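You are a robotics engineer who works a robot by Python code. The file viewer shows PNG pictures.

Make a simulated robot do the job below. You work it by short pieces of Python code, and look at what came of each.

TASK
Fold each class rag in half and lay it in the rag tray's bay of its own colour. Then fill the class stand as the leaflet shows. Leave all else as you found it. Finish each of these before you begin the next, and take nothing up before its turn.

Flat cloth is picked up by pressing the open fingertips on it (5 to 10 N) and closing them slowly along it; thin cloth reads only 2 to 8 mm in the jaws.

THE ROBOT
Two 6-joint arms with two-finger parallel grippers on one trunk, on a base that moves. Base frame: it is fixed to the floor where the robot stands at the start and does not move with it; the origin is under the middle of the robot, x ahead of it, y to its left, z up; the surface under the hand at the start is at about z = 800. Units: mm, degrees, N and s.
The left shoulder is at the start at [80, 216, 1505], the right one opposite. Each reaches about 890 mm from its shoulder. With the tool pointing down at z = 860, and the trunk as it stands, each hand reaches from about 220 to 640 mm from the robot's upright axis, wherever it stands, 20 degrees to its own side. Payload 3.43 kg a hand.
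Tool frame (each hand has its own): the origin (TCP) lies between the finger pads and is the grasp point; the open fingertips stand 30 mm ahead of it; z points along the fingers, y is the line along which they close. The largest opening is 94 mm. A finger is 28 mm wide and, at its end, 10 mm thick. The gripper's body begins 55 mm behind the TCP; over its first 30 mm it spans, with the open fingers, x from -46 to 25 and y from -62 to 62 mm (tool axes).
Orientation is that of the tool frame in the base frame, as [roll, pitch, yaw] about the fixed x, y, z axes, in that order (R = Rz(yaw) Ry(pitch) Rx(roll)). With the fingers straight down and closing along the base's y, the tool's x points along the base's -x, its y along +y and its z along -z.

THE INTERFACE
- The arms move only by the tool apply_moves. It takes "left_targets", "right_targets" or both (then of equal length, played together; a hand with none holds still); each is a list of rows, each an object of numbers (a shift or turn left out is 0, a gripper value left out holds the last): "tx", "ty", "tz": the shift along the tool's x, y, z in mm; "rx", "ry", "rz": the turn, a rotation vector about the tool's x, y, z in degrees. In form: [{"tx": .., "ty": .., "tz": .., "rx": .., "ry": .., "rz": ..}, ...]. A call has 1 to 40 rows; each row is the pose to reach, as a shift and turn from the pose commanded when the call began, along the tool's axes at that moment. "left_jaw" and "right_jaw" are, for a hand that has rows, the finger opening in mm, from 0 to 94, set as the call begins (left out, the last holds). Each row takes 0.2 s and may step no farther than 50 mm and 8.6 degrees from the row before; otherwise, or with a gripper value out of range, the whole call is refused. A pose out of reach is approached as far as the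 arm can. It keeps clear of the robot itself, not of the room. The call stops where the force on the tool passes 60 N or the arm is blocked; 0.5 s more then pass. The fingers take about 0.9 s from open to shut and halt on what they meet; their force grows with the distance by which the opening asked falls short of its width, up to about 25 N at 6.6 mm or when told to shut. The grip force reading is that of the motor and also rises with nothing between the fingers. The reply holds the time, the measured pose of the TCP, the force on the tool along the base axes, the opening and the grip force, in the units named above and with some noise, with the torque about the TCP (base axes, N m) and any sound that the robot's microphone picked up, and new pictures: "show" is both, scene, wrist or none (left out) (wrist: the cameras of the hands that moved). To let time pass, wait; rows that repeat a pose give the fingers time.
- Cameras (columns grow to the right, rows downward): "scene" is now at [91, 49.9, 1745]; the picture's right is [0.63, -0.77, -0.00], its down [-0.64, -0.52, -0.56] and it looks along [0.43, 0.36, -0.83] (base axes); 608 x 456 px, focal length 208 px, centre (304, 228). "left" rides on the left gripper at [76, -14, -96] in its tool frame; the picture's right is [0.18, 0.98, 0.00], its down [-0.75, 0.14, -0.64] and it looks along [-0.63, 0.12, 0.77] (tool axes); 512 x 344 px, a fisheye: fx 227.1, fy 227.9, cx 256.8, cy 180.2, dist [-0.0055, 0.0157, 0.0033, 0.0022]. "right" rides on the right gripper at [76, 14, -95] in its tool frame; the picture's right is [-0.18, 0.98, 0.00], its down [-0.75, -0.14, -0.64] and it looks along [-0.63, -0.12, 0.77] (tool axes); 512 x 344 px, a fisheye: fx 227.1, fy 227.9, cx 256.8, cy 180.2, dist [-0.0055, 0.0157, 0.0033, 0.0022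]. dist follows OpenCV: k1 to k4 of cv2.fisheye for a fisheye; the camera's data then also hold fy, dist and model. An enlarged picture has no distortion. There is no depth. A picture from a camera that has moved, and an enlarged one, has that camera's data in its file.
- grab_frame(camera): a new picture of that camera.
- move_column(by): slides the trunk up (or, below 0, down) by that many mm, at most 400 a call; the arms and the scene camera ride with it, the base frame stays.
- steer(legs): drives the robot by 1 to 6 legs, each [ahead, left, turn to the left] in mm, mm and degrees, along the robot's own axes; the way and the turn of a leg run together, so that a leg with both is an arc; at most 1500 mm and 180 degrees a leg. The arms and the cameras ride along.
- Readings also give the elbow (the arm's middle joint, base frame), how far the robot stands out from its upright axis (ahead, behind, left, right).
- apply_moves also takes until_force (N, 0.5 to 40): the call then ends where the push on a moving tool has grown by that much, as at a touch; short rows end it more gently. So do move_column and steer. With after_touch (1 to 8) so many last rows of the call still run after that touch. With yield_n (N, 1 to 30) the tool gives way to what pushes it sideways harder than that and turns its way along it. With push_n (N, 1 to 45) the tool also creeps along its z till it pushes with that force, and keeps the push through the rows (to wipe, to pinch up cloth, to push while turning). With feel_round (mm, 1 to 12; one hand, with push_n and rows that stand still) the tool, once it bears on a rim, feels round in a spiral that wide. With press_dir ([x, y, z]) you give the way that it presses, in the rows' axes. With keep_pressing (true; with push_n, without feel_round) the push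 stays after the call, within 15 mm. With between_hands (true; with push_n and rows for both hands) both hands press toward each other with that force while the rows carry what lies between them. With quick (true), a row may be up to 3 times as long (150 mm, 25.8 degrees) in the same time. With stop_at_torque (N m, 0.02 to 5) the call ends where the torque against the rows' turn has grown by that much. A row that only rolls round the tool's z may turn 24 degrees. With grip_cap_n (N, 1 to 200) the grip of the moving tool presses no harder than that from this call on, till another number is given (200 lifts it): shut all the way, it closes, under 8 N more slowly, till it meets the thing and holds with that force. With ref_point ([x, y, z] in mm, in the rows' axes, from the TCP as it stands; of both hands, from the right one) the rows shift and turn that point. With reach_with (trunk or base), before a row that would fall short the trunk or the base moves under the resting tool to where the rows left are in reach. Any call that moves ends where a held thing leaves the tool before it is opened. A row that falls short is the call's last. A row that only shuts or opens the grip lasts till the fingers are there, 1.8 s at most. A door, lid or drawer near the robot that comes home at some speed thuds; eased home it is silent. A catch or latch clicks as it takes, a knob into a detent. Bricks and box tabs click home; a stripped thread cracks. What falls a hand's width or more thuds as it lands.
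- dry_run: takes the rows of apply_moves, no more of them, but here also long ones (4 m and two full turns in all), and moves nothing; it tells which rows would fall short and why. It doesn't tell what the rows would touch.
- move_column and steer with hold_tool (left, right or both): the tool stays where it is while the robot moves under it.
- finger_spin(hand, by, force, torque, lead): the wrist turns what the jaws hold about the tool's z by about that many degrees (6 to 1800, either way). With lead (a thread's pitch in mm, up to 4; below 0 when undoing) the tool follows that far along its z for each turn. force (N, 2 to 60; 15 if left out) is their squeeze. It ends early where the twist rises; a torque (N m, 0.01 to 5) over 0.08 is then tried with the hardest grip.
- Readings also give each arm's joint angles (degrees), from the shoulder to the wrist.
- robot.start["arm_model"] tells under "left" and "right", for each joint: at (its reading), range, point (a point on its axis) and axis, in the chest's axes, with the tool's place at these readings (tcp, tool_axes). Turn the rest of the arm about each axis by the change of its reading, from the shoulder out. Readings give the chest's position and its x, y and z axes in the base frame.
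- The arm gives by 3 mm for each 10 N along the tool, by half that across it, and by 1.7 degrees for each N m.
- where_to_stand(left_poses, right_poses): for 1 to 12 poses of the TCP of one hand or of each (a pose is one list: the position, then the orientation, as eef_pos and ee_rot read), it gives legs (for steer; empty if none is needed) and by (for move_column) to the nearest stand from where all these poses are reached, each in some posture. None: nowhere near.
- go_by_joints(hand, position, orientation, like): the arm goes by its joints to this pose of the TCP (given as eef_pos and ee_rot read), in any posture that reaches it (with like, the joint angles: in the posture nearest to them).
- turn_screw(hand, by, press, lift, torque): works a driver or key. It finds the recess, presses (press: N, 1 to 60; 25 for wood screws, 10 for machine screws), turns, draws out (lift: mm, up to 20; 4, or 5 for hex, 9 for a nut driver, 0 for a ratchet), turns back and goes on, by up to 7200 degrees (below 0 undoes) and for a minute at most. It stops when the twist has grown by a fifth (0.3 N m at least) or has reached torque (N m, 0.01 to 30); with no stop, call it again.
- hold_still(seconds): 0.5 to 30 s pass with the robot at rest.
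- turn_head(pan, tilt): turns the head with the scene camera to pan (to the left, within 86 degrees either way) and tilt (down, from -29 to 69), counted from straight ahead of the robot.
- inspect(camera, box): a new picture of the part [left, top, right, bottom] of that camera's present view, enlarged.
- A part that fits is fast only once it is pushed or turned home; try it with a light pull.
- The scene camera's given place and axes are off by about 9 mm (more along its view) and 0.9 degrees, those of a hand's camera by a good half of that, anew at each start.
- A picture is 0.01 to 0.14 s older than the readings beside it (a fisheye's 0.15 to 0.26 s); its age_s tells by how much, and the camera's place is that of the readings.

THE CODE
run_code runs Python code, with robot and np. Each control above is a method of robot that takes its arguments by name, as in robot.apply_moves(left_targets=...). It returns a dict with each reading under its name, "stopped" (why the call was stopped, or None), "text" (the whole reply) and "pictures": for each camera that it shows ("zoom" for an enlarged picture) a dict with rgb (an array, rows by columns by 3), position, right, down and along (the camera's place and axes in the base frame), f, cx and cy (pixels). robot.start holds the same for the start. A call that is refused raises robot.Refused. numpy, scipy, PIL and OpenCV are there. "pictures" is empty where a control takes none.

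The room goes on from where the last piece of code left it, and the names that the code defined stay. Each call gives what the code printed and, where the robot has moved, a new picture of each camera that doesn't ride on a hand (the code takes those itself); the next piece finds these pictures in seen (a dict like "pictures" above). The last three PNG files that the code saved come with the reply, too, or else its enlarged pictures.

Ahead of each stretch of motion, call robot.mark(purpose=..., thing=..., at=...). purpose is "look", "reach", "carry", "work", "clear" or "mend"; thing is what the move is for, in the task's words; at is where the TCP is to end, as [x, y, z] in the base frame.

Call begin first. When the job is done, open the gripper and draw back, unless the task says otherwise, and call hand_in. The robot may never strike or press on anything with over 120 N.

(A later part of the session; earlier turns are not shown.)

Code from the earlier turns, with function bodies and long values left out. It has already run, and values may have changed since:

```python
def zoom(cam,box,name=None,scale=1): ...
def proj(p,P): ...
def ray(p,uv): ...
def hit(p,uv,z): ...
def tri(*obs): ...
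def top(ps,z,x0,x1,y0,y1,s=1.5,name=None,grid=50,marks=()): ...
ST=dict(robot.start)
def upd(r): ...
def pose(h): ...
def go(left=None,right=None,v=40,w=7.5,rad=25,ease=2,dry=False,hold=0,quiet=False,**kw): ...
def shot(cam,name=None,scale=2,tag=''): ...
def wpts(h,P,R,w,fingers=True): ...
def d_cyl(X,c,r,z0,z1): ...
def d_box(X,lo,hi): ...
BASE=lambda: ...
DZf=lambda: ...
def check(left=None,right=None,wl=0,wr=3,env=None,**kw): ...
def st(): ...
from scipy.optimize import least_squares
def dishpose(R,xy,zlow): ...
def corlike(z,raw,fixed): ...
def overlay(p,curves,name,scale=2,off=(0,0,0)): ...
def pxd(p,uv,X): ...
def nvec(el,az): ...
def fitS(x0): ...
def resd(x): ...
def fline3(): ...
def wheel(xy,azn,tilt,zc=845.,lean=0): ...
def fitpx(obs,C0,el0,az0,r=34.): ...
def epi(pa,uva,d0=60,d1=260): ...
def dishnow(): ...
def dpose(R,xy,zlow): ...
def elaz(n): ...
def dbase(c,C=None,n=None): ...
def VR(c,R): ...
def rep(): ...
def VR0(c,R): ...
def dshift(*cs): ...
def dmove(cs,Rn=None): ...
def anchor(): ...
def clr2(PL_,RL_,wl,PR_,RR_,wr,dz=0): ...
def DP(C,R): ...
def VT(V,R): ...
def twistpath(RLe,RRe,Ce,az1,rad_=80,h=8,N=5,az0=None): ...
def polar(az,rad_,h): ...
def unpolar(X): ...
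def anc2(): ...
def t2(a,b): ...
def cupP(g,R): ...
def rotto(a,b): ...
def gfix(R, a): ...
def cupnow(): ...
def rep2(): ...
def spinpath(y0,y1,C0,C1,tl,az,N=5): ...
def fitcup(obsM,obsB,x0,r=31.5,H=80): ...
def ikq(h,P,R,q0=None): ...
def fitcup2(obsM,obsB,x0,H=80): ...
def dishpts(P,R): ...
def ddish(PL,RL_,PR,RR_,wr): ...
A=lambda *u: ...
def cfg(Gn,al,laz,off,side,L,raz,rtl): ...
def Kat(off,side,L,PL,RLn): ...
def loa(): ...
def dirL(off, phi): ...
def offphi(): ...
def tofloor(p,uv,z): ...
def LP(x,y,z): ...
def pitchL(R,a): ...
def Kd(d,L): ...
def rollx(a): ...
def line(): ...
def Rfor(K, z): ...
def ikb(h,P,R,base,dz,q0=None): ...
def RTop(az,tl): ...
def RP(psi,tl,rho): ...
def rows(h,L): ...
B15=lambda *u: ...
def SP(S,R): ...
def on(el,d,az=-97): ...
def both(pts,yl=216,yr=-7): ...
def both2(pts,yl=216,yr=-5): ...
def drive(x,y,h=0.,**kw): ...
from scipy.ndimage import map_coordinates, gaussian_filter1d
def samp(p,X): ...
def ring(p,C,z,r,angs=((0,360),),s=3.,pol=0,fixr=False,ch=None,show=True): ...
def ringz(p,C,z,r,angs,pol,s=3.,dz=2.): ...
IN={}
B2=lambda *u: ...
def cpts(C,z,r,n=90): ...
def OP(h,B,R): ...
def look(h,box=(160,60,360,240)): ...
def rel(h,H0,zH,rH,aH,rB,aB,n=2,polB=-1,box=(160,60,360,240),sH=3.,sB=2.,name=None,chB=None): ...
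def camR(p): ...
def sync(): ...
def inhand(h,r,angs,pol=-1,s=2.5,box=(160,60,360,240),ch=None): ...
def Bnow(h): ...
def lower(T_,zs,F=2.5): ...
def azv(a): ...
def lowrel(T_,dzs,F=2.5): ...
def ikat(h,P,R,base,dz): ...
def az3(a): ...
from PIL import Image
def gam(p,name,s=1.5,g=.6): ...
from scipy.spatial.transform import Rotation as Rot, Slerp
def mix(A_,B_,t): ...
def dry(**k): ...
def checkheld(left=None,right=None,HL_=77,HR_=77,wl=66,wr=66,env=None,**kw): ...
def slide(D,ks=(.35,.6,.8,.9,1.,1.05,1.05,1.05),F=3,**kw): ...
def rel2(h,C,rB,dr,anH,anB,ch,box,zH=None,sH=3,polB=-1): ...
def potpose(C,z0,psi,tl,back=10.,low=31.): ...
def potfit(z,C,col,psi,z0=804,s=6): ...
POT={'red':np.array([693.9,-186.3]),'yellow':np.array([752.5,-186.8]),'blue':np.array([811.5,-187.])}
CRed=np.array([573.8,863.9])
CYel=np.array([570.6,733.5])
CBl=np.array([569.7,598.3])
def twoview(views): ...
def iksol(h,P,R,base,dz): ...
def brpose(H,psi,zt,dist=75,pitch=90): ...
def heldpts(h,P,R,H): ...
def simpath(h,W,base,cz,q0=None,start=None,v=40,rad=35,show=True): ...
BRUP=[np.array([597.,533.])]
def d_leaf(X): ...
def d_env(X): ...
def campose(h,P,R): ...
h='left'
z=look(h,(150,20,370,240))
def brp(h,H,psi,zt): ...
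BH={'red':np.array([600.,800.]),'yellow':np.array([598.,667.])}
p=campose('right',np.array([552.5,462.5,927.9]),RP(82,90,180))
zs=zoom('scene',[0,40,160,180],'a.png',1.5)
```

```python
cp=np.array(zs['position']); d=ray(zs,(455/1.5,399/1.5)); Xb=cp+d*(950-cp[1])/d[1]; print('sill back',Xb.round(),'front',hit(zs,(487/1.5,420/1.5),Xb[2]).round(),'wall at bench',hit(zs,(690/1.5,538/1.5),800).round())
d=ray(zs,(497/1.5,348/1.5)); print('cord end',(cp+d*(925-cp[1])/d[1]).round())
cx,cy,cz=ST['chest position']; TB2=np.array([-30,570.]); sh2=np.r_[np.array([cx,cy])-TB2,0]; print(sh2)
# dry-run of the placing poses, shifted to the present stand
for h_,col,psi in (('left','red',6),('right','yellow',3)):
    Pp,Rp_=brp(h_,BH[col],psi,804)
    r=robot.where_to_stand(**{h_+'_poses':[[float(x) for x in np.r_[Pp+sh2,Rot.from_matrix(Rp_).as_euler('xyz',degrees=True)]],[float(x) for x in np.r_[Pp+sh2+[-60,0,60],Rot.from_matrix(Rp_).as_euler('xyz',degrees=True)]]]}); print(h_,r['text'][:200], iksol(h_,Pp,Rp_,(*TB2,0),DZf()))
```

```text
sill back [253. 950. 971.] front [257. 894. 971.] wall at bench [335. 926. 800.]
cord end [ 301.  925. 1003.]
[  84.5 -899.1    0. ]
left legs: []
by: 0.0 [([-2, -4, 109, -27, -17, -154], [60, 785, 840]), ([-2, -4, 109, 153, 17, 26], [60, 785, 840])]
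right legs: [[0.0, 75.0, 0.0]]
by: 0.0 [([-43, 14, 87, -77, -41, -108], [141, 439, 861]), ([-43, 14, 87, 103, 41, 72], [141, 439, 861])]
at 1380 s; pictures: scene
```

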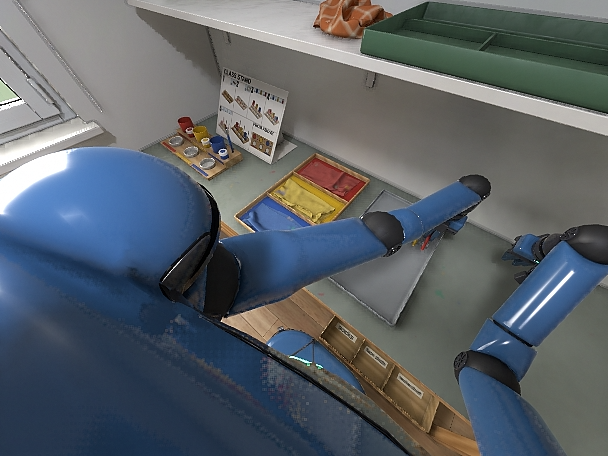

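```python
import warnings; warnings.filterwarnings('ignore')
def wts(h_,poses,TB,dz=0):
    s=np.r_[np.array([cx,cy])-np.array(TB),-dz]
    r=robot.where_to_stand(**{h_+'_poses':[[float(x) for x in np.r_[P_+s,Rot.from_matrix(R_).as_euler('xyz',degrees=True)]] for P_,R_ in poses]}); return r['text'].replace('\n',' ')
Pp,Rp_=brp('right',BH['yellow'],4,804)
for TB in ((-30,570),(-80,570),(-120,570),(-160,570),(-120,530)):
    for dz in (0,60):
        print(TB,dz,'| final',wts('right',[(Pp,Rp_)],TB,dz),'| hover',wts('right',[(Pp+[0,0,50],Rp_)],TB,dz),'| back',wts('right',[(Pp+[-50,-40,60],Rp_)],TB,dz),iksol('right',Pp,Rp_,(*TB,0),DZf()+dz)[:1])
```

```text
(-30, 570) 0 | final legs: [[0.0, 75.0, 0.0]] by: 0.0 | hover legs: [[0.0, 0.0, 15.0]] by: 0.0 | back legs: [] by: 100.0 [([-42, 14, 88, -76, -40, -108], [140, 436, 860])]
(-30, 570) 60 | final legs: [[0.0, 75.0, 0.0]] by: 0.0 | hover legs: [] by: 0.0 | back legs: [] by: 0.0 [([-42, 14, 77, -89, -38, -91], [140, 437, 921])]
(-80, 570) 0 | final legs: [[0.0, 75.0, 0.0]] by: 0.0 | hover legs: [[0.0, 0.0, 15.0]] by: 0.0 | back legs: [] by: 100.0 [([-38, 20, 79, -77, -35, -105], [124, 453, 876])]
(-80, 570) 60 | final legs: [[0.0, 0.0, 15.0]] by: -100.0 | hover legs: [[0.0, 75.0, 0.0]] by: 0.0 | back legs: [[0.0, 75.0, 0.0]] by: 0.0 [([-38, 21, 67, -93, -34, -86], [127, 455, 938])]
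(-120, 570) 0 | final legs: [[0.0, 0.0, 15.0]] by: 0.0 | hover legs: [[0.0, 0.0, 15.0]] by: 0.0 | back legs: [[0.0, 0.0, 15.0]] by: 0.0 [([-36, 26, 70, -81, -32, -101], [115, 465, 893])]
(-120, 570) 60 | final legs: [[0.0, 0.0, 15.0]] by: -100.0 | hover legs: [[0.0, 150.0, 0.0]] by: 0.0 | back legs: [[0.0, 75.0, 0.0]] by: 0.0 [([-36, 27, 57, -100, -32, -79], [121, 470, 958])]
(-160, 570) 0 | final legs: [[0.0, 75.0, 0.0], [0.0, 0.0, 15.0]] by: 0.0 | hover legs: [[0.0, 75.0, 0.0]] by: -200.0 | back legs: [[0.0, 0.0, 15.0]] by: 0.0 [([-33, 32, 59, -87, -29, -93], [108, 477, 917])]
(-160, 570) 60 | final legs: [[0.0, 75.0, 0.0]] by: -300.0 | hover legs: [[0.0, 75.0, 0.0], [0.0, 0.0, 15.0]] by: 0.0 | back legs: [[0.0, 75.0, 0.0]] by: 0.0 [([-33, 35, 43, -110, -31, -67], [121, 486, 990])]
(-120, 530) 0 | final legs: [[0.0, 75.0, 0.0], [0.0, 0.0, 15.0]] by: 0.0 | hover legs: [[0.0, 75.0, 0.0], [0.0, 0.0, 15.0]] by: 0.0 | back legs: [[0.0, 0.0, 15.0]] by: 0.0 [([-39, 30, 62, -86, -35, -95], [127, 450, 910])]
(-120, 530) 60 | final legs: [[0.0, 75.0, 0.0], [0.0, 0.0, 15.0]] by: -100.0 | hover legs: [[0.0, 75.0, 0.0], [0.0, 0.0, 15.0]] by: 0.0 | back legs: [[0.0, 75.0, 0.0]] by: 0.0 [([-39, 33, 47, -104, -36, -73], [137, 458, 980])]
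at 1380 s; pictures: scene
```

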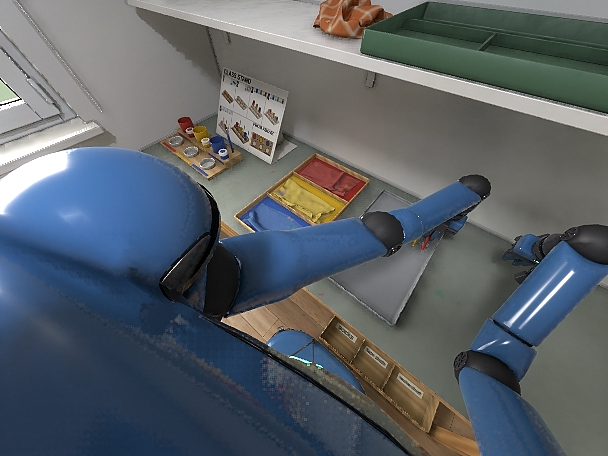

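```python
TB2=np.array([0,570.]); sh2=np.r_[np.array([cx,cy])-TB2,0]
P,R=pose('left'); BRBOX=[((655,-335,800),(850,-320,821))]
WL=OP('left',np.array([515,800,905.])+sh2,RP(12,90,180))
L=[(P+np.array([0,0,28.]),R),(np.array([748,-335,910.]),RP(2,10,180)),(np.array([735,-245,1000.]),RP(7,40,180)),(np.array([650,-160,1020.]),RP(11,68,180)),WL]
RkR=RP(0.3,0,-180); HR=np.array([737,-327.5,872.]); A0=pose('right')
Rr=[A0,(np.array([730,-553,916.]),RP(0,24,-20)),(np.array([738,-520,912.]),RP(0,18,-75)),(np.array([740,-430,902.]),RP(0,9,-135)),(HR,RkR)]
kw=dict(v=40,rad=25)
q,o_=simpath('left',L,BASE(),1203.5,**kw); print(o_[:,7].round()); q,o_=simpath('right',Rr,BASE(),1203.5,**kw)
o=check(left=L,right=Rr,wl=9,wr=20,**kw); print(o.round()[:,:3].T)
o2=checkheld(left=L,right=Rr,HL_=171,HR_=0,wl=9,wr=20,**kw); print(o2[:,0].round())
print(dry(left=L,right=Rr,**kw))
```

```text
left rows 15 q min [ -21.  -17.   36.  -35. -106. -166.] max [  -8.   60.  140.   -0.  -38. -152.] end [  -8.  -17.  140.  -35.  -38. -152.] maxstep 15.0 err 0.0 bench 19.0 at 9
[179. 166. 140. 116.  96.  81.  66.  48.  34.  19.  27.  70.  95. 104. 105.]
right rows 26 q min [ -20.   36.   46.   -2. -110. -160.] max [   1.   57.   93.    1. -103.   -4.] end [ -20.   57.   46.    0. -103. -160.] maxstep 7.0 err 0.0 bench 67.0 at 0
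rows 27 min envL,envR,arms,-ikL,-ikR [ 7. 21. 81. -0. -0.] at [ 0 26  1 17 26]
[[  7.  18.  34.  51.  64.  76.  86.  80.  75.  70.  65.  64.  70.  82.  96. 109. 115. 116. 117. 123. 138. 153. 157. 144. 131. 123. 119.]
 [ 78.  78.  77.  77.  76.  75.  74.  73.  73.  73.  72.  72.  71.  71.  70.  68.  67.  66.  65.  64.  60.  53.  40.  31.  26.  23.  21.]
 [ 84.  81.  82.  87.  94. 103. 113. 125. 137. 142. 149. 154. 156. 159. 162. 163. 164. 165. 166. 167. 167. 168. 169. 171. 173. 176. 177.]]
held: envL,envR,L-Rhand,R-Lhand [ 18. 999. 168. 999.] [0 0 4 0]
[ 18.  27.  36.  46.  55.  58.  60.  63.  66.  69.  73.  80.  93. 106. 120. 125. 126. 128. 129. 129. 124. 119. 114. 107.  98.  92.  89.]
every row is in reach
at 1380 s; pictures: scene
```

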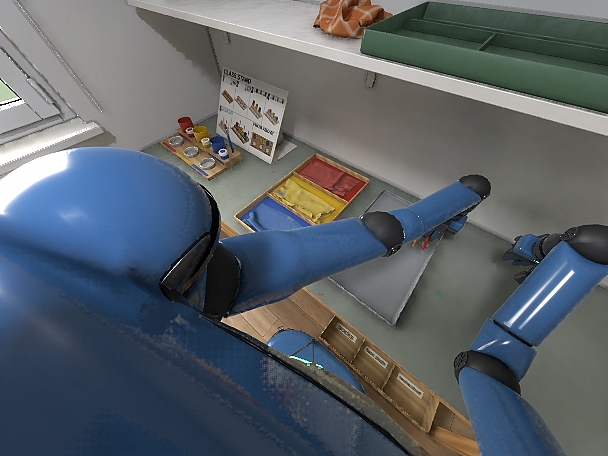

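```python
def seqtest(TB,psiL=6,psiR=4,dz=0):
    s=np.r_[np.array([cx,cy])-np.array(TB),-dz]
    def Lp(tip,psi): return OP('left',np.array(tip,float)+s,RP(psi,90,180))
    def Rq(tip,psi): return OP('right',np.array(tip,float)+s,RP(psi,90,180))
    Lw=Lp([515,800,905],12); Rw=Rq([535,560,905],-8); Lout=Lp([520,850,925],12)
    seq=[(a,b) for a,b in zip(L[:4]+[Lw],Rr)]
    seq+=[(Lw,(np.array([745,-330,910.]),RP(0,10,180))),(Lw,(np.array([735,-345,1000.]),RP(-4,40,180))),(Lw,(np.array([660,-345,1020.]),RP(-8,68,180))),(Lw,Rw)]
    seq+=[(Lp([600,800,860],psiL),Rw),(Lp([600,800,802],psiL),Rw),(Lp([550,795,830],psiL),Rw),(Lout,Rw),(Lout,Rq([540,667,900],psiR)),(Lout,Rq([598,667,860],psiR)),(Lout,Rq([598,667,802],psiR)),(Lout,Rq([550,664,830],psiR))]
    r=robot.dry_run(left_targets=rows('left',[a for a,b in seq]),right_targets=rows('right',[b for a,b in seq])); return r['text']
for TB in ((10,570),(-30,570),(-70,570),(-30,540)):
    print(TB,seqtest(TB)[:420])
```

```text
(10, 570) every row is in reach
(-30, 570) every row is in reach
(-70, 570) every row is in reach
(-30, 540) left hand would fall short: row 13, 14, 15, 16, 17 (row 13: joint 6 at its end (1 is at the shoulder); short by 57.0 mm and 2.0 degrees; the last pose is in reach with the trunk moved by 100.0 mm; with reach_with the robot looks for a place from which the rows are in reach)
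at 1380 s; pictures: scene
```

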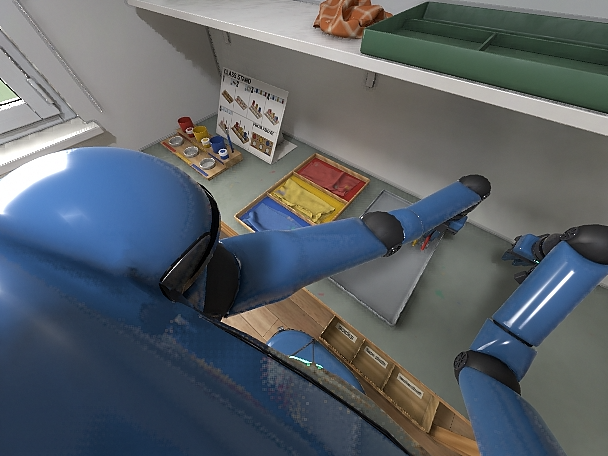

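```python
robot.mark(purpose='carry',thing='red brush',at=[float(x) for x in WL[0]])
go(left=L,right=Rr,right_jaw=22,**kw); sync(); st(); print(Bnow('left'),ST['left_joint angles'],ST['right_joint angles'])
z=look('right',(150,20,370,240)); ZBR7=z; top([z],814,650,830,-370,-290,5,'a.png',10)
zl=look('left',(150,20,370,240)); overlay(zl,[(np.array([Bnow('left')+pose('left')[1][:,0]*k for k in np.arange(0,172,5.)]),'cyan')],'c.png',1.2)
```

```text
t 1385.8 stopped: None chest [  54.2 -328.9 1203.7]
  left [ 549.5 -104.4  986. ] [ 77.  -89.7 114.9] F [-1.   0.4 -0.2] w 8.5 g 22.4 q [  -9.  -17.  140.  -35.  -38. -151.]
  right [ 734.2 -324.6  871.9] [179.9   0.    0.1] F [ 0.8 -0.2  0.3] w 21.5 g 0.1 q [ -20.   56.   48.   -0. -105. -160.]
  > left joints allow a turn about the tool's z of: [20.0, -320.0]
  > right joints allow a turn about the tool's z of: [330.0, -10.0]
t 1385.8 None | L tip [579.1 -97.5 987.3] F [-1.0, 0.4, -0.2] w 8.5 | R tip [ 734.9 -327.3  841.7] F [0.8, -0.2, 0.3] w 21.5
[ 569.5 -100.   905.3] [-8.7, -17.0, 0.0, 139.7, -35.1, -38.1, -150.8] [-20.2, 56.5, 0.0, 48.0, -0.1, -104.6, -160.1]
at 1386 s; pictures: scene, a.png, c.png
```

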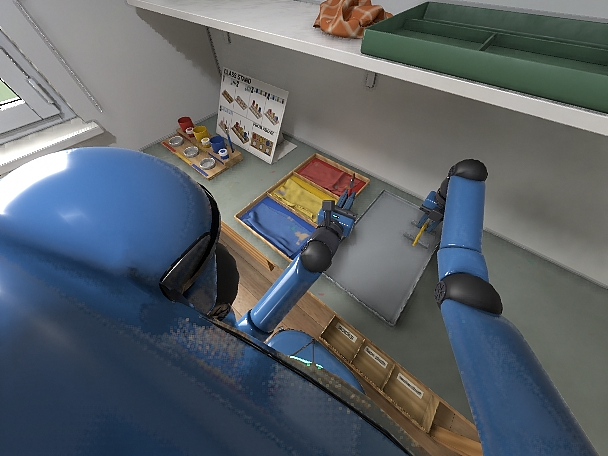

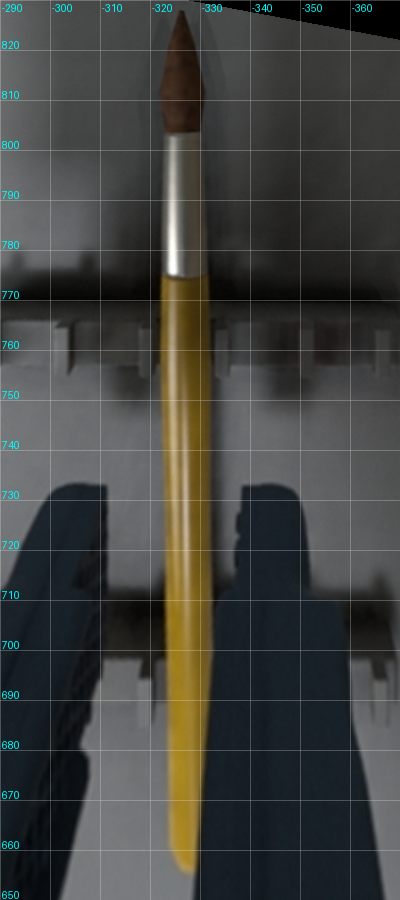

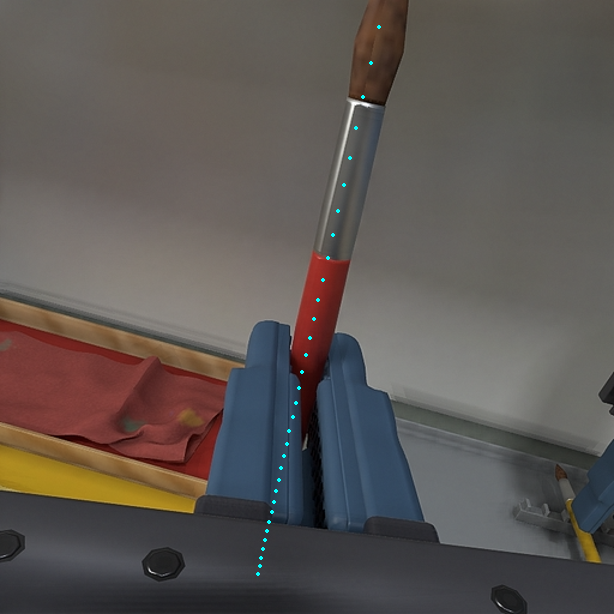

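```python
h='right'; P,R=pose(h); print(P)
robot.mark(purpose='reach',thing='yellow brush',at=[738.,-327.,835.])
rw=rows(h,[(np.array([738,-327.0,zz]),RkR) for zz in (865,857,850,844,839,835.5)])
upd(robot.apply_moves(right_targets=rw,until_force=2.5)); print(ST['stopped']); sync(); st()
z=look(h,(150,20,370,240)); ZBR8=z; top([z],814,690,830,-370,-290,5,'a.png',10); gam(z,'b.png',1.2,.8)
```

```text
[ 735.  -327.2  871.7]
None
t 1387.6 None | L tip [579.3 -97.6 987.4] F [0.1, 0.5, -0.3] w 8.5 | R tip [ 736.7 -326.7  807.6] F [0.0, -0.5, 0.2] w 21.5
at 1388 s; pictures: scene, a.png, b.png
```

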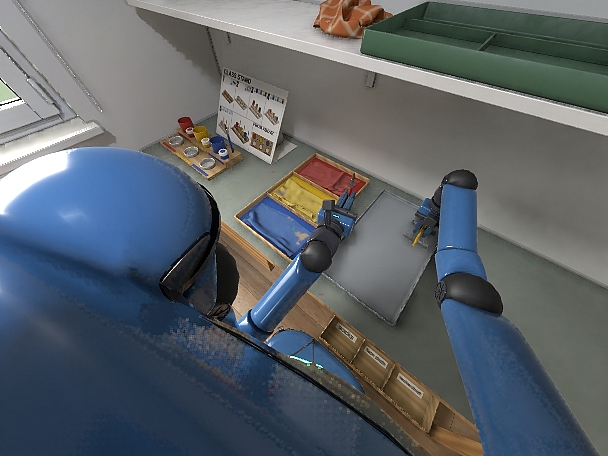

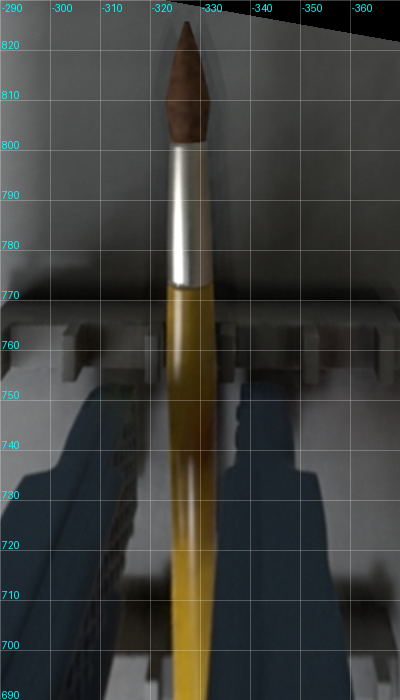

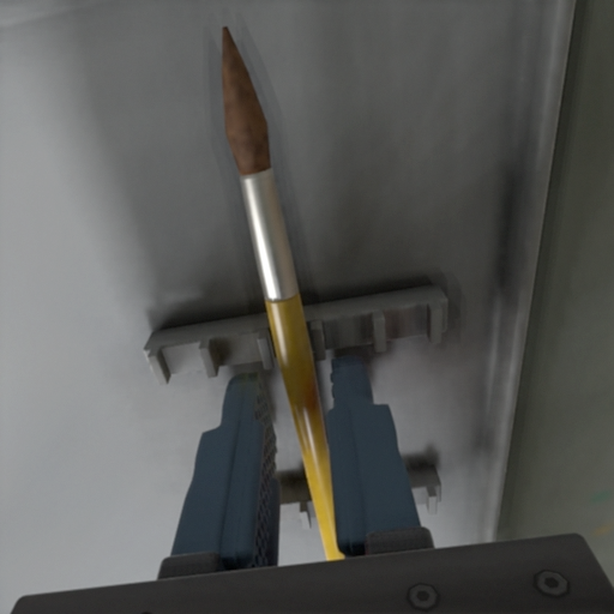

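```python
P,R=pose(h)
upd(robot.apply_moves(right_targets=rows(h,[(P+np.array([0,-.7,-2.]),R),(P+np.array([0,-1,-4.]),R)]),until_force=2)); print(ST['stopped'])
r=upd(robot.apply_moves(right_targets=[{}],right_jaw=0,grip_cap_n=22)); sync(); st(); print(ST['right_grip_force'],ST['right_ft_torque'])
z=look(h,(150,20,370,240)); ZBR9=z; top([z],814,690,830,-370,-290,5,'a.png',10); print(pose(h)[0])
```

```text
stopped in row 2 (right hand): the force on the tool changed by as much as was asked; the commanded pose now lies on the row's line, as far along as the tool got
t 1389.8 None | L tip [579.1 -97.6 987.5] F [0.8, 0.5, -0.7] w 8.5 | R tip [ 739.1 -328.5  803.4] F [0.4, -0.2, 1.1] w 8.8
22.0 [-0.01, -0.03, 0.01]
[ 739.1 -328.5  833.4]
at 1390 s; pictures: scene, a.png
```

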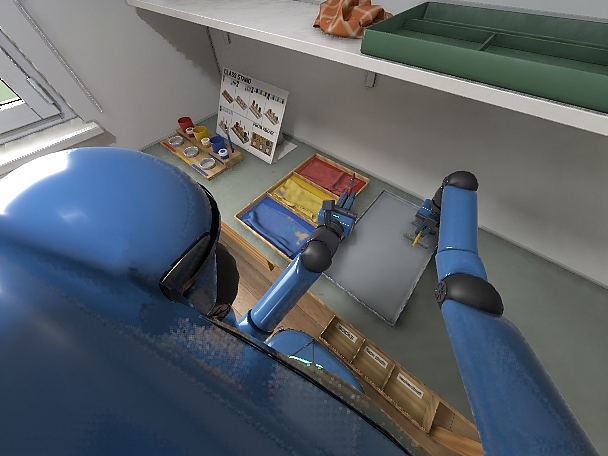

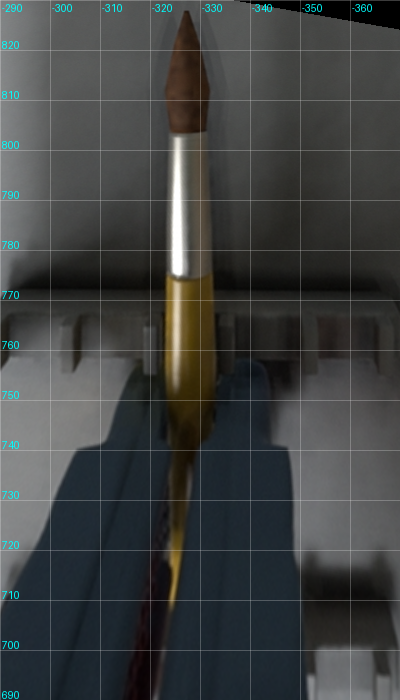

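```python
IN['right']=(np.array([-84.4,0,18.5]),np.array([1.,0,0]),4.6); IN['left']=(np.array([-81.7,0,20.]),np.array([1.,0,0]),4.6)
BRBOX=[]; P,R=pose(h); cx,cy,cz=ST['chest position']; TB2=np.array([0,574.]); sh2=np.r_[np.array([cx,cy])-TB2,0]
WR=OP(h,np.array([515,600,905.])+sh2,RP(0,90,180))
Rr=[(P+np.array([0,0,28.]),R),(np.array([745,-328,910.]),RP(0,10,180)),(np.array([735,-325,1000.]),RP(-1,40,180)),(np.array([650,-315,1020.]),RP(-1,68,180)),WR]
kw=dict(v=40,rad=25)
q,o_=simpath(h,Rr,BASE(),1203.5,**kw); print(o_[:,7].round()); assert o_[:,7].min()>15
o=check(right=Rr,wl=9,wr=9,**kw); print(o.round()[:,1:3].T); assert o[:,2].min()>25
o2=checkheld(right=Rr,HL_=171,HR_=171,wl=9,wr=9,**kw)
t=dry(right=Rr,**kw); print(t); assert 'every row' in t
robot.mark(purpose='carry',thing='yellow brush',at=[float(x) for x in WR[0]])
go(right=Rr,**kw); sync(); st(); print(Bnow('left'),Bnow('right'),ST['stands out'],ST['left_elbow'],ST['right_elbow'])
```

```text
right rows 15 q min [ -49.    0.   42.  -64. -105. -161.] max [ -20.   57.  124.   -0.  -57. -132.] end [ -49.    0.  124.  -64.  -57. -132.] maxstep 12.0 err 0.0 bench 31.0 at 10
[165. 158. 142. 125. 110.  98.  87.  70.  53.  36.  31.  47.  74.  81.  83.]
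rows 15 min envL,envR,arms,-ikL,-ikR [119.  12.  59.  -0.  -0.] at [ 0  0 14  0  6]
[[ 12.  37.  70.  85.  81.  72.  65.  76. 104. 115. 123. 152. 154. 141. 135.]
 [176. 175. 172. 166. 161. 156. 150. 140. 127. 107.  91.  75.  65.  60.  59.]]
held: envL,envR,L-Rhand,R-Lhand [ 90.  19. 145. 136.] [ 0  0 11 14]
every row is in reach
t 1393.3 stopped: None chest [  54.2 -329.  1203.7]
  left [ 549.7 -104.6  986.2] [ 81.2 -89.7 110.9] F [-0.4 -0.2 -0.1] w 8.5 g 22.3 q [  -9.  -17.  140.  -35.  -38. -151.]
  right [ 548.6 -303.8  989.5] [-121.4  -89.8  -58.9] F [-0.2  0.7  0.8] w 8.8 g 22.0 q [ -49.    0.  124.  -64.  -58. -132.]
  > right joints allow a turn about the tool's z of: [300.0, -40.0]
t 1393.3 None | L tip [579.2 -97.7 987.4] F [-0.4, -0.2, -0.1] w 8.5 | R tip [ 578.  -303.6  990.3] F [-0.2, 0.7, 0.8] w 8.8
[ 569.6 -100.1  905.7] [ 566.3 -303.2  905.9] [527.0, 375.0, 332.0, 331.0] [65.0, -100.9, 846.8] [158.9, -515.1, 836.8]
at 1393 s; pictures: scene
```

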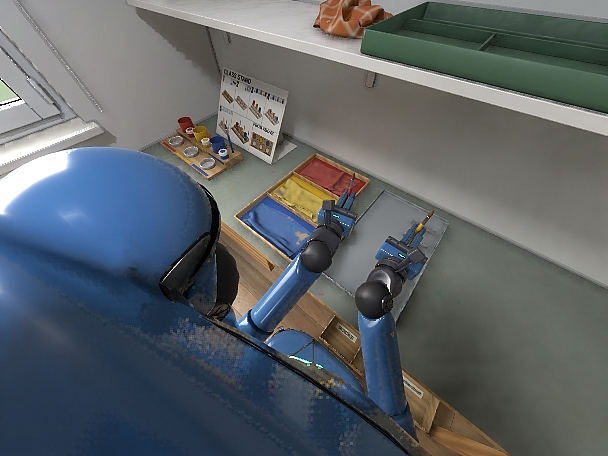

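```python
p=seen['scene']; p2=dict(p); p2['position']=np.array(p['position'])+np.array([-3,470,0.])
print('label',tri((p,(347,333)),(p2,(420,393))))
print('corner',tri((p,(320,343)),(p2,(390,405))))
print('handle',hit(p2,(288,296),650).round(),hit(p2,(288,296),700).round())
```

```text
label (array([ 462.1, -367.8,   -7.8]), [0.7434456332610223, 0.7434456332609858])
corner (array([ 313.7, -269.4,  -27.6]), [0.19555564440884451, 0.1955556444088141])
handle [282. 383. 650.] [273. 371. 700.]
at 1393 s; pictures: none, as the robot has not moved
```

```python
bx,by,bh=ST['robot x, y, heading']; print(bx,by,bh,ST['chest axes'][0])
robot.mark(purpose='carry',thing='red and yellow brushes',at=[495.,797.,987.])
drive(bx-54,by+901,0); sync(); st(); print(Bnow('left'),Bnow('right'),ST['chest axes'][0])
shot('left','a.png',2); shot('right','b.png',2); zs=zoom('scene',[310,170,440,290],'c.png',1.5)
```

```text
51.7 -327.5 -0.4 [1.0, -0.0027, -0.0001]
base [-10.0, 554.5, 0.6] chest [-10.4, 556.2, 1202.6] stopped None t 1398.7 stands out [527.0, 386.0, 371.0, 357.0]
t 1398.7 None | L tip [510.5 794.6 986.8] F [-0.1, -0.1, -1.6] w 8.5 | R tip [514.9 587.9 989.3] F [0.2, 0.1, -0.3] w 8.8
[500.9 792.1 905.1] [503.1 587.8 905. ] [1.0, 0.0098, 0.0004]
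at 1399 s; pictures: scene, a.png, b.png, c.png
```

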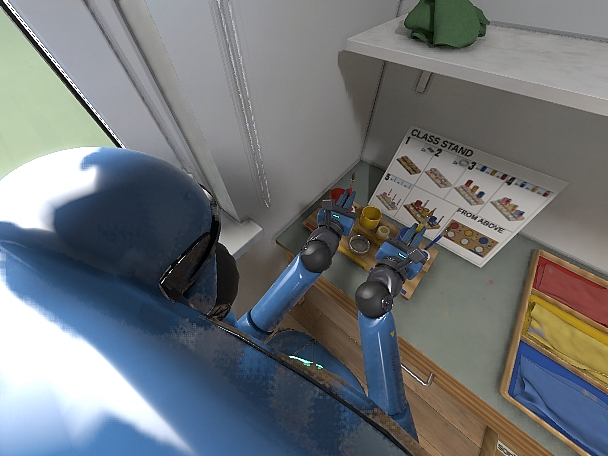

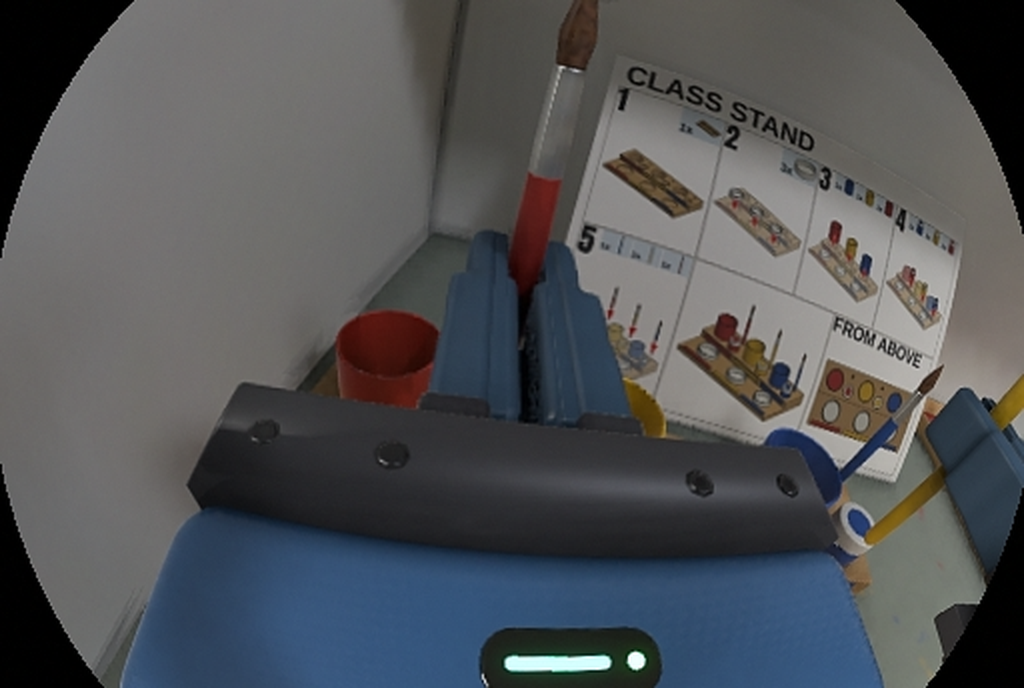

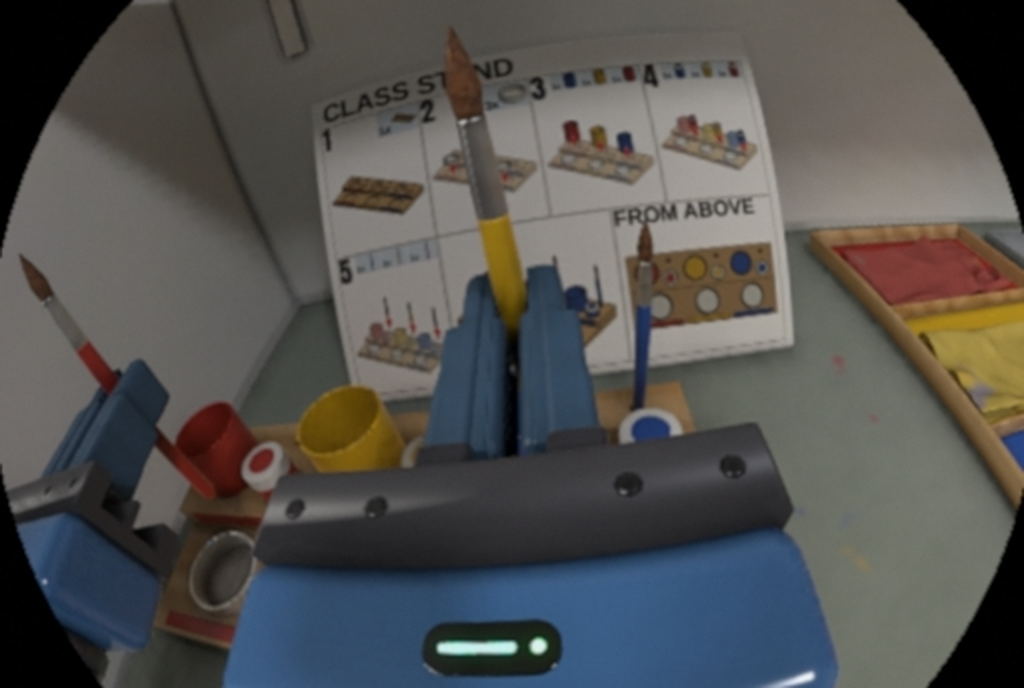

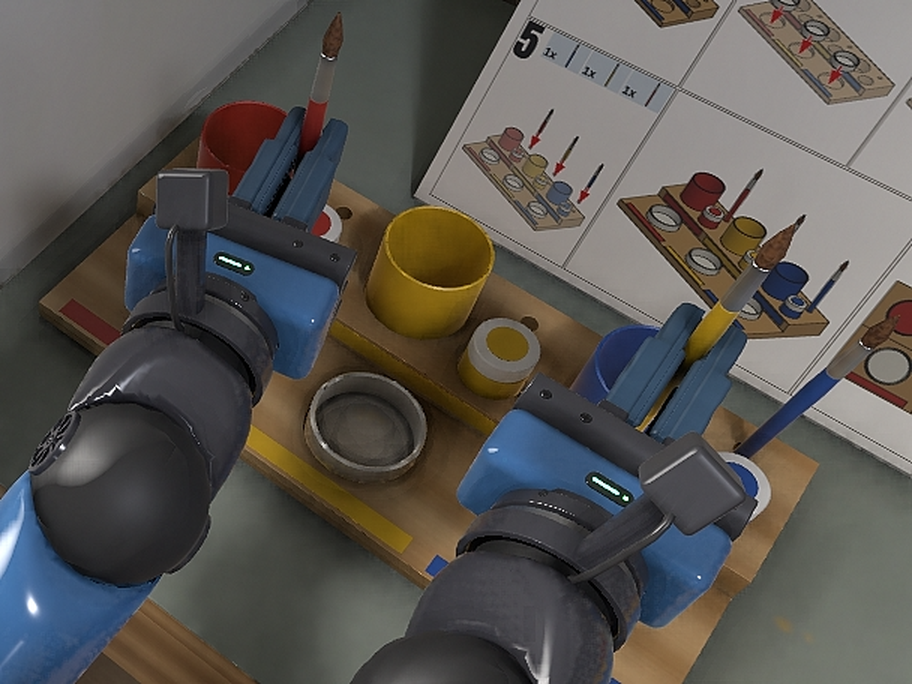

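```python
zr=look('right',(80,170,210,270)); gam(zr,'a.png',1.5,.7); ZRO=zr
ZS_R=zoom('scene',[345,195,375,220],'b.png',1.5); ZS_Y=zoom('scene',[370,213,400,238],'c.png',1.5)
for psi in (6,8,10):
    W=[OP('left',[600,800,860],RP(psi,90,180)),OP('left',[600,800,802],RP(psi,90,180)),OP('left',[555,795,825],RP(psi,90,180))]
    simpath('left',W,BASE(),1202.6,v=20,rad=10); print(psi,dry(left=W,v=20,rad=10)[:150])
```

```text
left rows 13 q min [  -8.  -16.  113.  -33.  -37. -168.] max [   0.   -5.  139.  -13.  -17. -152.] end [  -1.  -14.  122.  -19.  -19. -162.] maxstep 4.0 err 0.0 bench 25.0 at 8
6 every row is in reach
left rows 13 q min [  -8.  -16.  113.  -34.  -37. -161.] max [  -1.   -5.  139.  -21.  -18. -151.] end [  -2.  -13.  122.  -29.  -21. -153.] maxstep 5.0 err 0.0 bench 24.0 at 8
8 every row is in reach
left rows 13 q min [  -8.  -16.  113.  -39.  -37. -156.] max [  -3.   -5.  139.  -27.  -20. -143.] end [  -4.  -13.  122.  -37.  -23. -145.] maxstep 6.0 err 0.0 bench 24.0 at 8
10 every row is in reach
at 1399 s; pictures: scene, a.png, b.png, c.png
```

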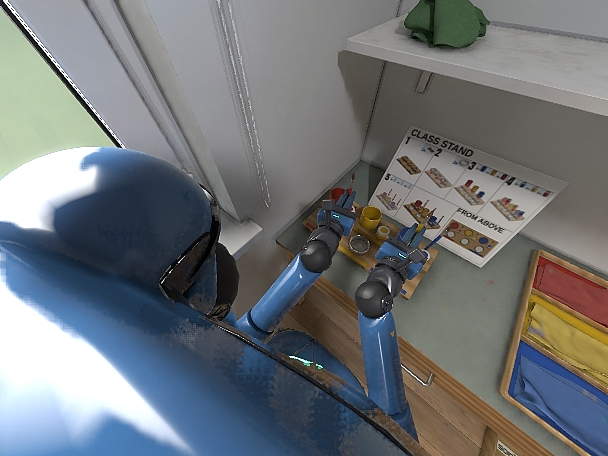

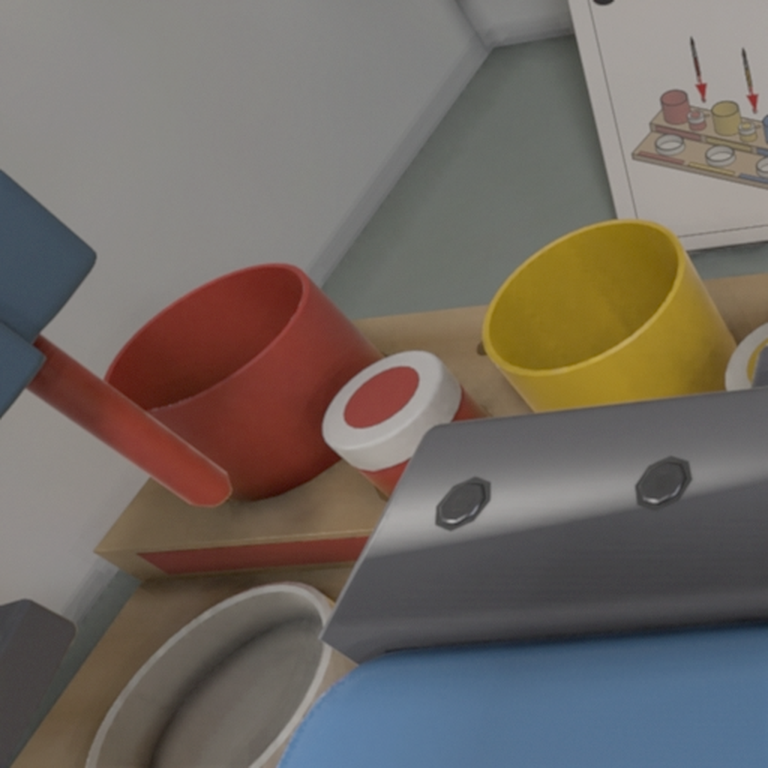

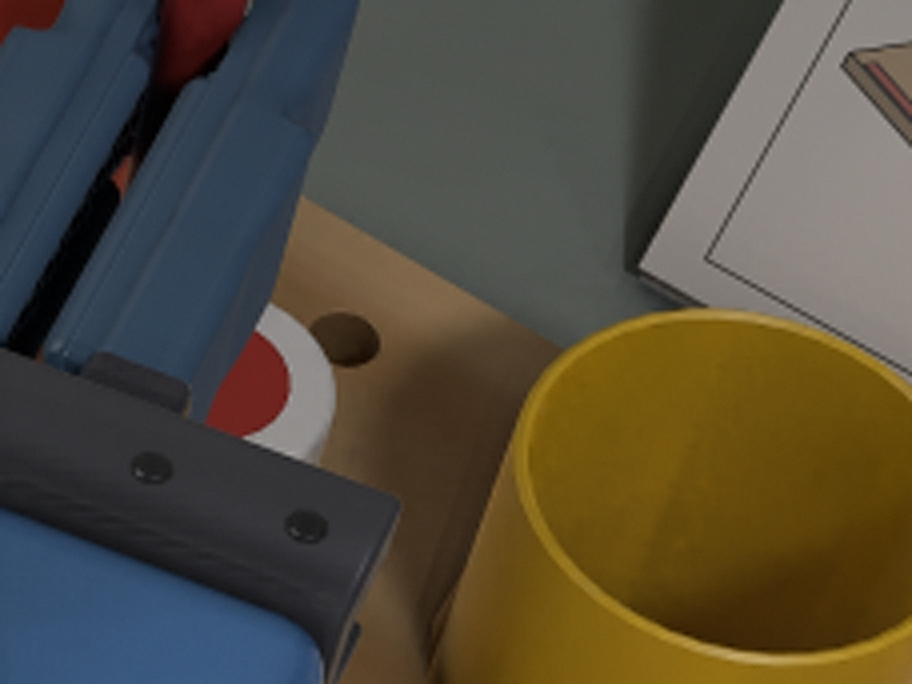

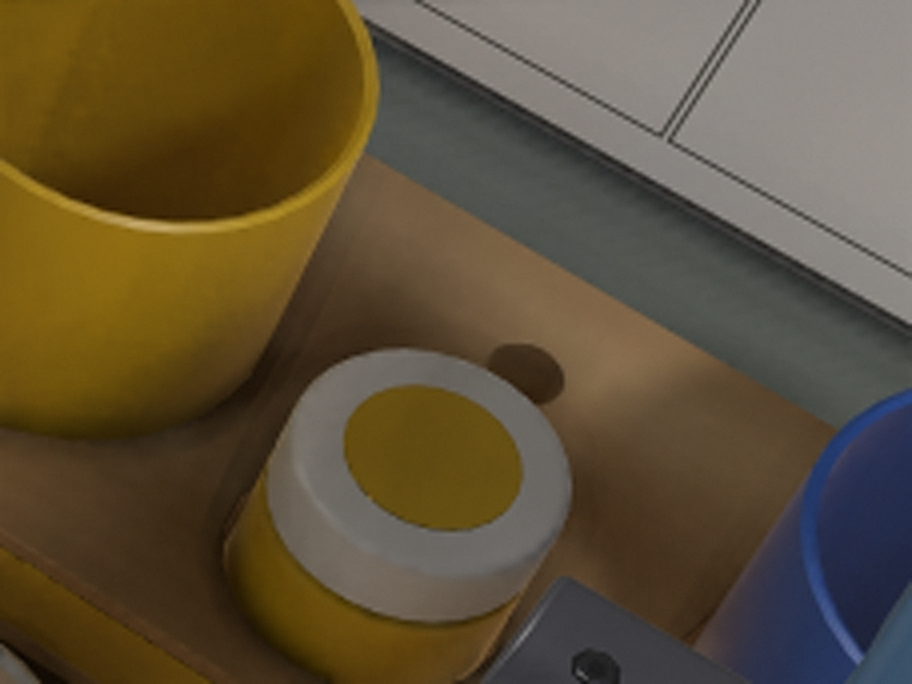

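```python
from scipy.ndimage import map_coordinates
def linefit(p0,p1,w=2.5,n=60):
    """seed in the wide scene picture; returns plane normal (base frame, nominal camera)"""
    S=seen['scene']; x0,y0=np.minimum(p0,p1)-6; x1,y1=np.maximum(p0,p1)+6
    box=[int(max(0,x0)),int(max(0,y0)),int(min(608,x1)),int(min(456,y1))]
    zz=robot.inspect(camera='scene',box=box)['pictures']['zoom']; im=np.array(zz['rgb'],float).mean(2)
    def px(uv):
        d=ray(S,uv); c=d@np.array(zz['along']); return np.array([zz['cx']+zz['f']*(d@np.array(zz['right']))/c,zz['cy']+zz['f']*(d@np.array(zz['down']))/c])
    a,b=px(p0),px(p1); u=(b-a)/np.linalg.norm(b-a); nn=np.array([-u[1],u[0]]); W=w*np.linalg.norm(b-a)/np.linalg.norm(np.array(p1)-p0)
    t=np.arange(-W,W,.2); s=np.linspace(0,1,n); Q=a+np.outer(s,b-a)
    V=np.array([np.mean([map_coordinates(im,[(q+u*k)[1]+t*nn[1],(q+u*k)[0]+t*nn[0]],order=1,mode='nearest') for k in (-2,-1,0,1,2)],0) for q in Q]); G=gaussian_filter1d(V,5,axis=1,order=1)
    best=max(((np.abs(np.mean([G[i,int(round(i0+(i1-i0)*s[i]))] for i in range(n)])),i0,i1) for i0 in range(6,len(t)-6,2) for i1 in range(6,len(t)-6,2)))
    _,i0,i1=best; sg=np.sign(np.mean([G[i,int(round(i0+(i1-i0)*s[i]))] for i in range(n)])); off=[]
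    for i in range(n):
        c=int(round(i0+(i1-i0)*s[i])); off.append(t[c-6+np.argmax(sg*G[i,c-6:c+7])])
    off=np.array(off); o=least_squares(lambda x:x[0]+x[1]*s-off,[off[0],0],loss='cauchy',f_scale=.3)
    e0=a+nn*o.x[0]; e1=b+nn*(o.x[0]+o.x[1]); N=np.cross(ray(zz,e0),ray(zz,e1)); L_=np.linalg.norm(N); return N/L_,np.median(np.abs(o.fun)),np.degrees(L_)
S=seen['scene']; Image.fromarray(np.array(S['rgb'])).resize((1216,912),Image.LANCZOS).save('a.png')
```

```text
at 1399 s; pictures: a.png
```

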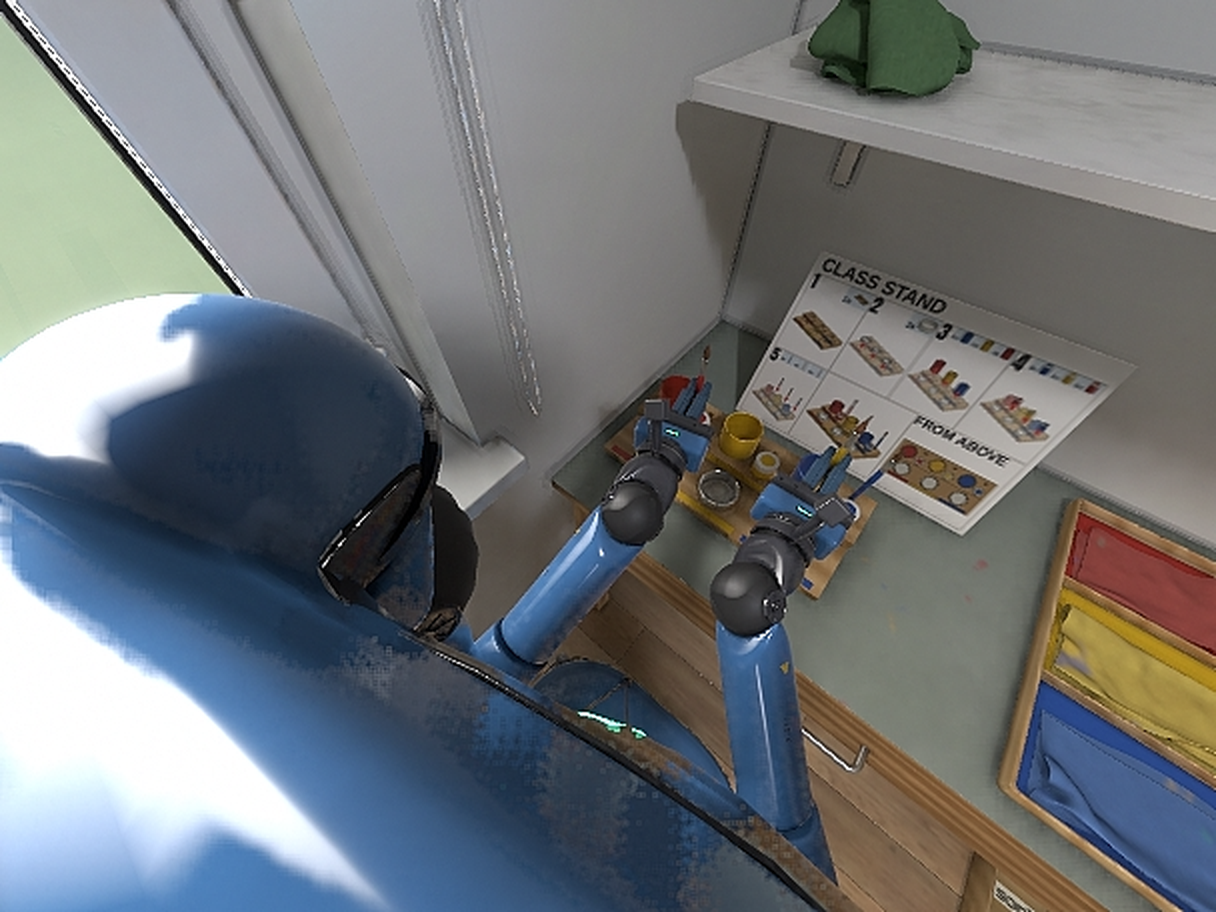

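```python
LN=[('z',(268,25),(470,425)),('z',(20,48),(228,290)),('z',(765,135),(724,305)),('y',(705,101),(1205,229)),('y',(705,83),(1205,202)),('y',(815,683),(1085,895)),('y',(645,555),(715,610)),('x',(560,470),(655,378)),('y',(1045,467),(1205,530))]
NN=[]
for k,a_,b_ in LN:
    N,e,L_=linefit(np.array(a_)/2,np.array(b_)/2); NN.append((k,N,e,L_)); print(k,N.round(4),'res px',round(e,2),'len deg',round(L_,1))
AX={'x':np.array([1.,0,0]),'y':np.array([0,1.,0]),'z':np.array([0,0,1.])}
def res(w): Rw=Rot.from_rotvec(np.radians(w)).as_matrix(); return [np.degrees((Rw@N)@AX[k])*min(1,L_/20) for k,N,e,L_ in NN]
o=least_squares(res,[0,0,0],loss='cauchy',f_scale=.05); print(o.x.round(2),np.round(res(o.x),2),np.round(res([0,0,0]),2))
RSC=Rot.from_rotvec(np.radians(o.x)).as_matrix()
```

```text
z [-0.9  0.3 -0. ] res px 0.1 len deg 36.5
z [-1.   0.1  0. ] res px 0.16 len deg 17.1
z [-0.4  0.9 -0. ] res px 0.06 len deg 16.9
y [-0.3 -0.  -1. ] res px 0.17 len deg 38.8
y [-0.3 -0.  -1. ] res px 0.05 len deg 38.1
y [-0.9  0.  -0.3] res px 0.08 len deg 20.7
y [-0.9  0.  -0.3] res px 0.22 len deg 10.9
x [-0.  -0.9 -0.5] res px 0.2 len deg 17.7
y [-0.6 -0.1 -0.8] res px 0.52 len deg 9.9
[ 0.7 -0.1  0.5] [-2.4  0.  -0.1 -0.   0.1  0.  -0.   0.  -2.1] [-2.5  0.  -0.6 -0.5 -0.5  0.2  0.1 -0.4 -2.3]
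at 1399 s; pictures: 3063_zoom.png, 3064_zoom.png, 3065_zoom.png
```

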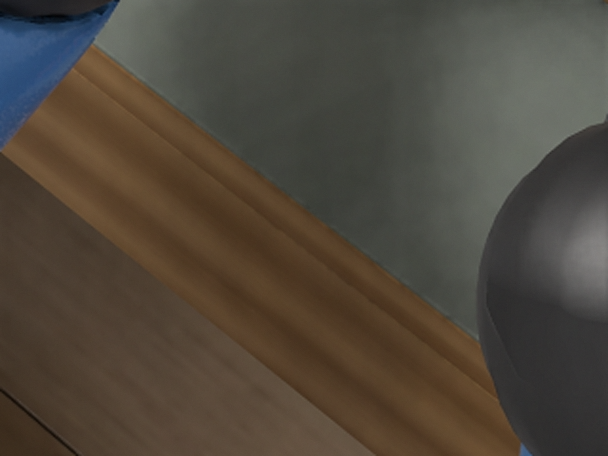

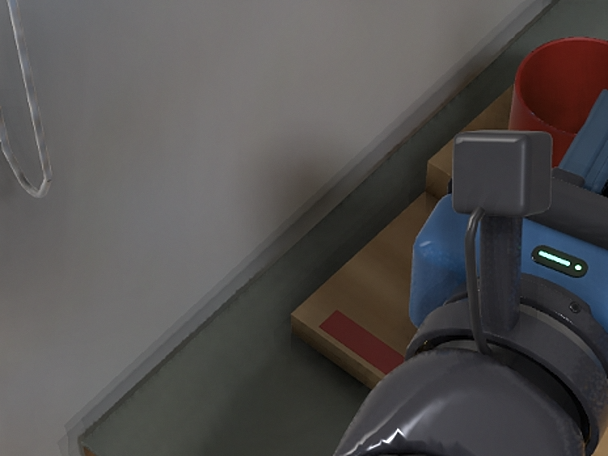

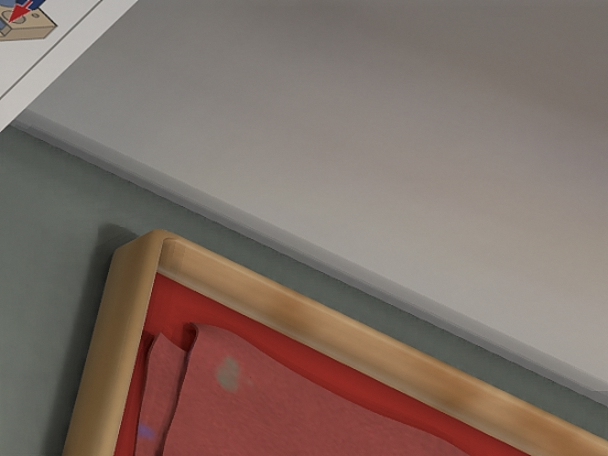

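```python
def sc(p):
    q=dict(p)
    for k in ('right','down','along'): q[k]=RSC@np.array(p[k])
    return q
HR_s=ring(sc(ZS_R),hit(sc(ZS_R),(345/1.5,339/1.5),832.5),832.5,5.55,((-130,110),),s=1.5,pol=1,fixr=True)[:2]
HY_s=ring(sc(ZS_Y),hit(sc(ZS_Y),(526/1.5,374/1.5),832.5),832.5,5.55,((-100,80),),s=1.5,pol=1,fixr=True)[:2]
print(HR_s,HY_s,HR_s-HY_s)
def brushfit(h,name='a.png',box=None,off=(0,0)):
    """xy of the brush axis seen from the scene camera, at ferrule start / ferrule end / point"""
    P,R=pose(h); B=Bnow(h); u=R[:,0]; S=sc(robot.grab_frame(camera='scene')['pictures']['scene'])
    X=np.array([B+u*k+np.r_[off,0] for k in (110,178)]); uv=np.array([proj(S,x) for x in X]).reshape(2,2); c=uv.mean(0)
    zz=sc(zoom('scene',[int(c[0]-20),int(c[1]-15),int(c[0]+20),int(c[1]+15)],name,1.5)); return zz
ZF_L=brushfit('left')
```

```text
ring z 832.5 C [597.  797.3] r 5.55 n 80 med 0.09 inl 1.0
ring z 832.5 C [594.5 659.8] r 5.55 n 60 med 0.09 inl 1.0
[597.  797.3] [594.5 659.8] [  2.6 137.5]
at 1399 s; pictures: a.png
```

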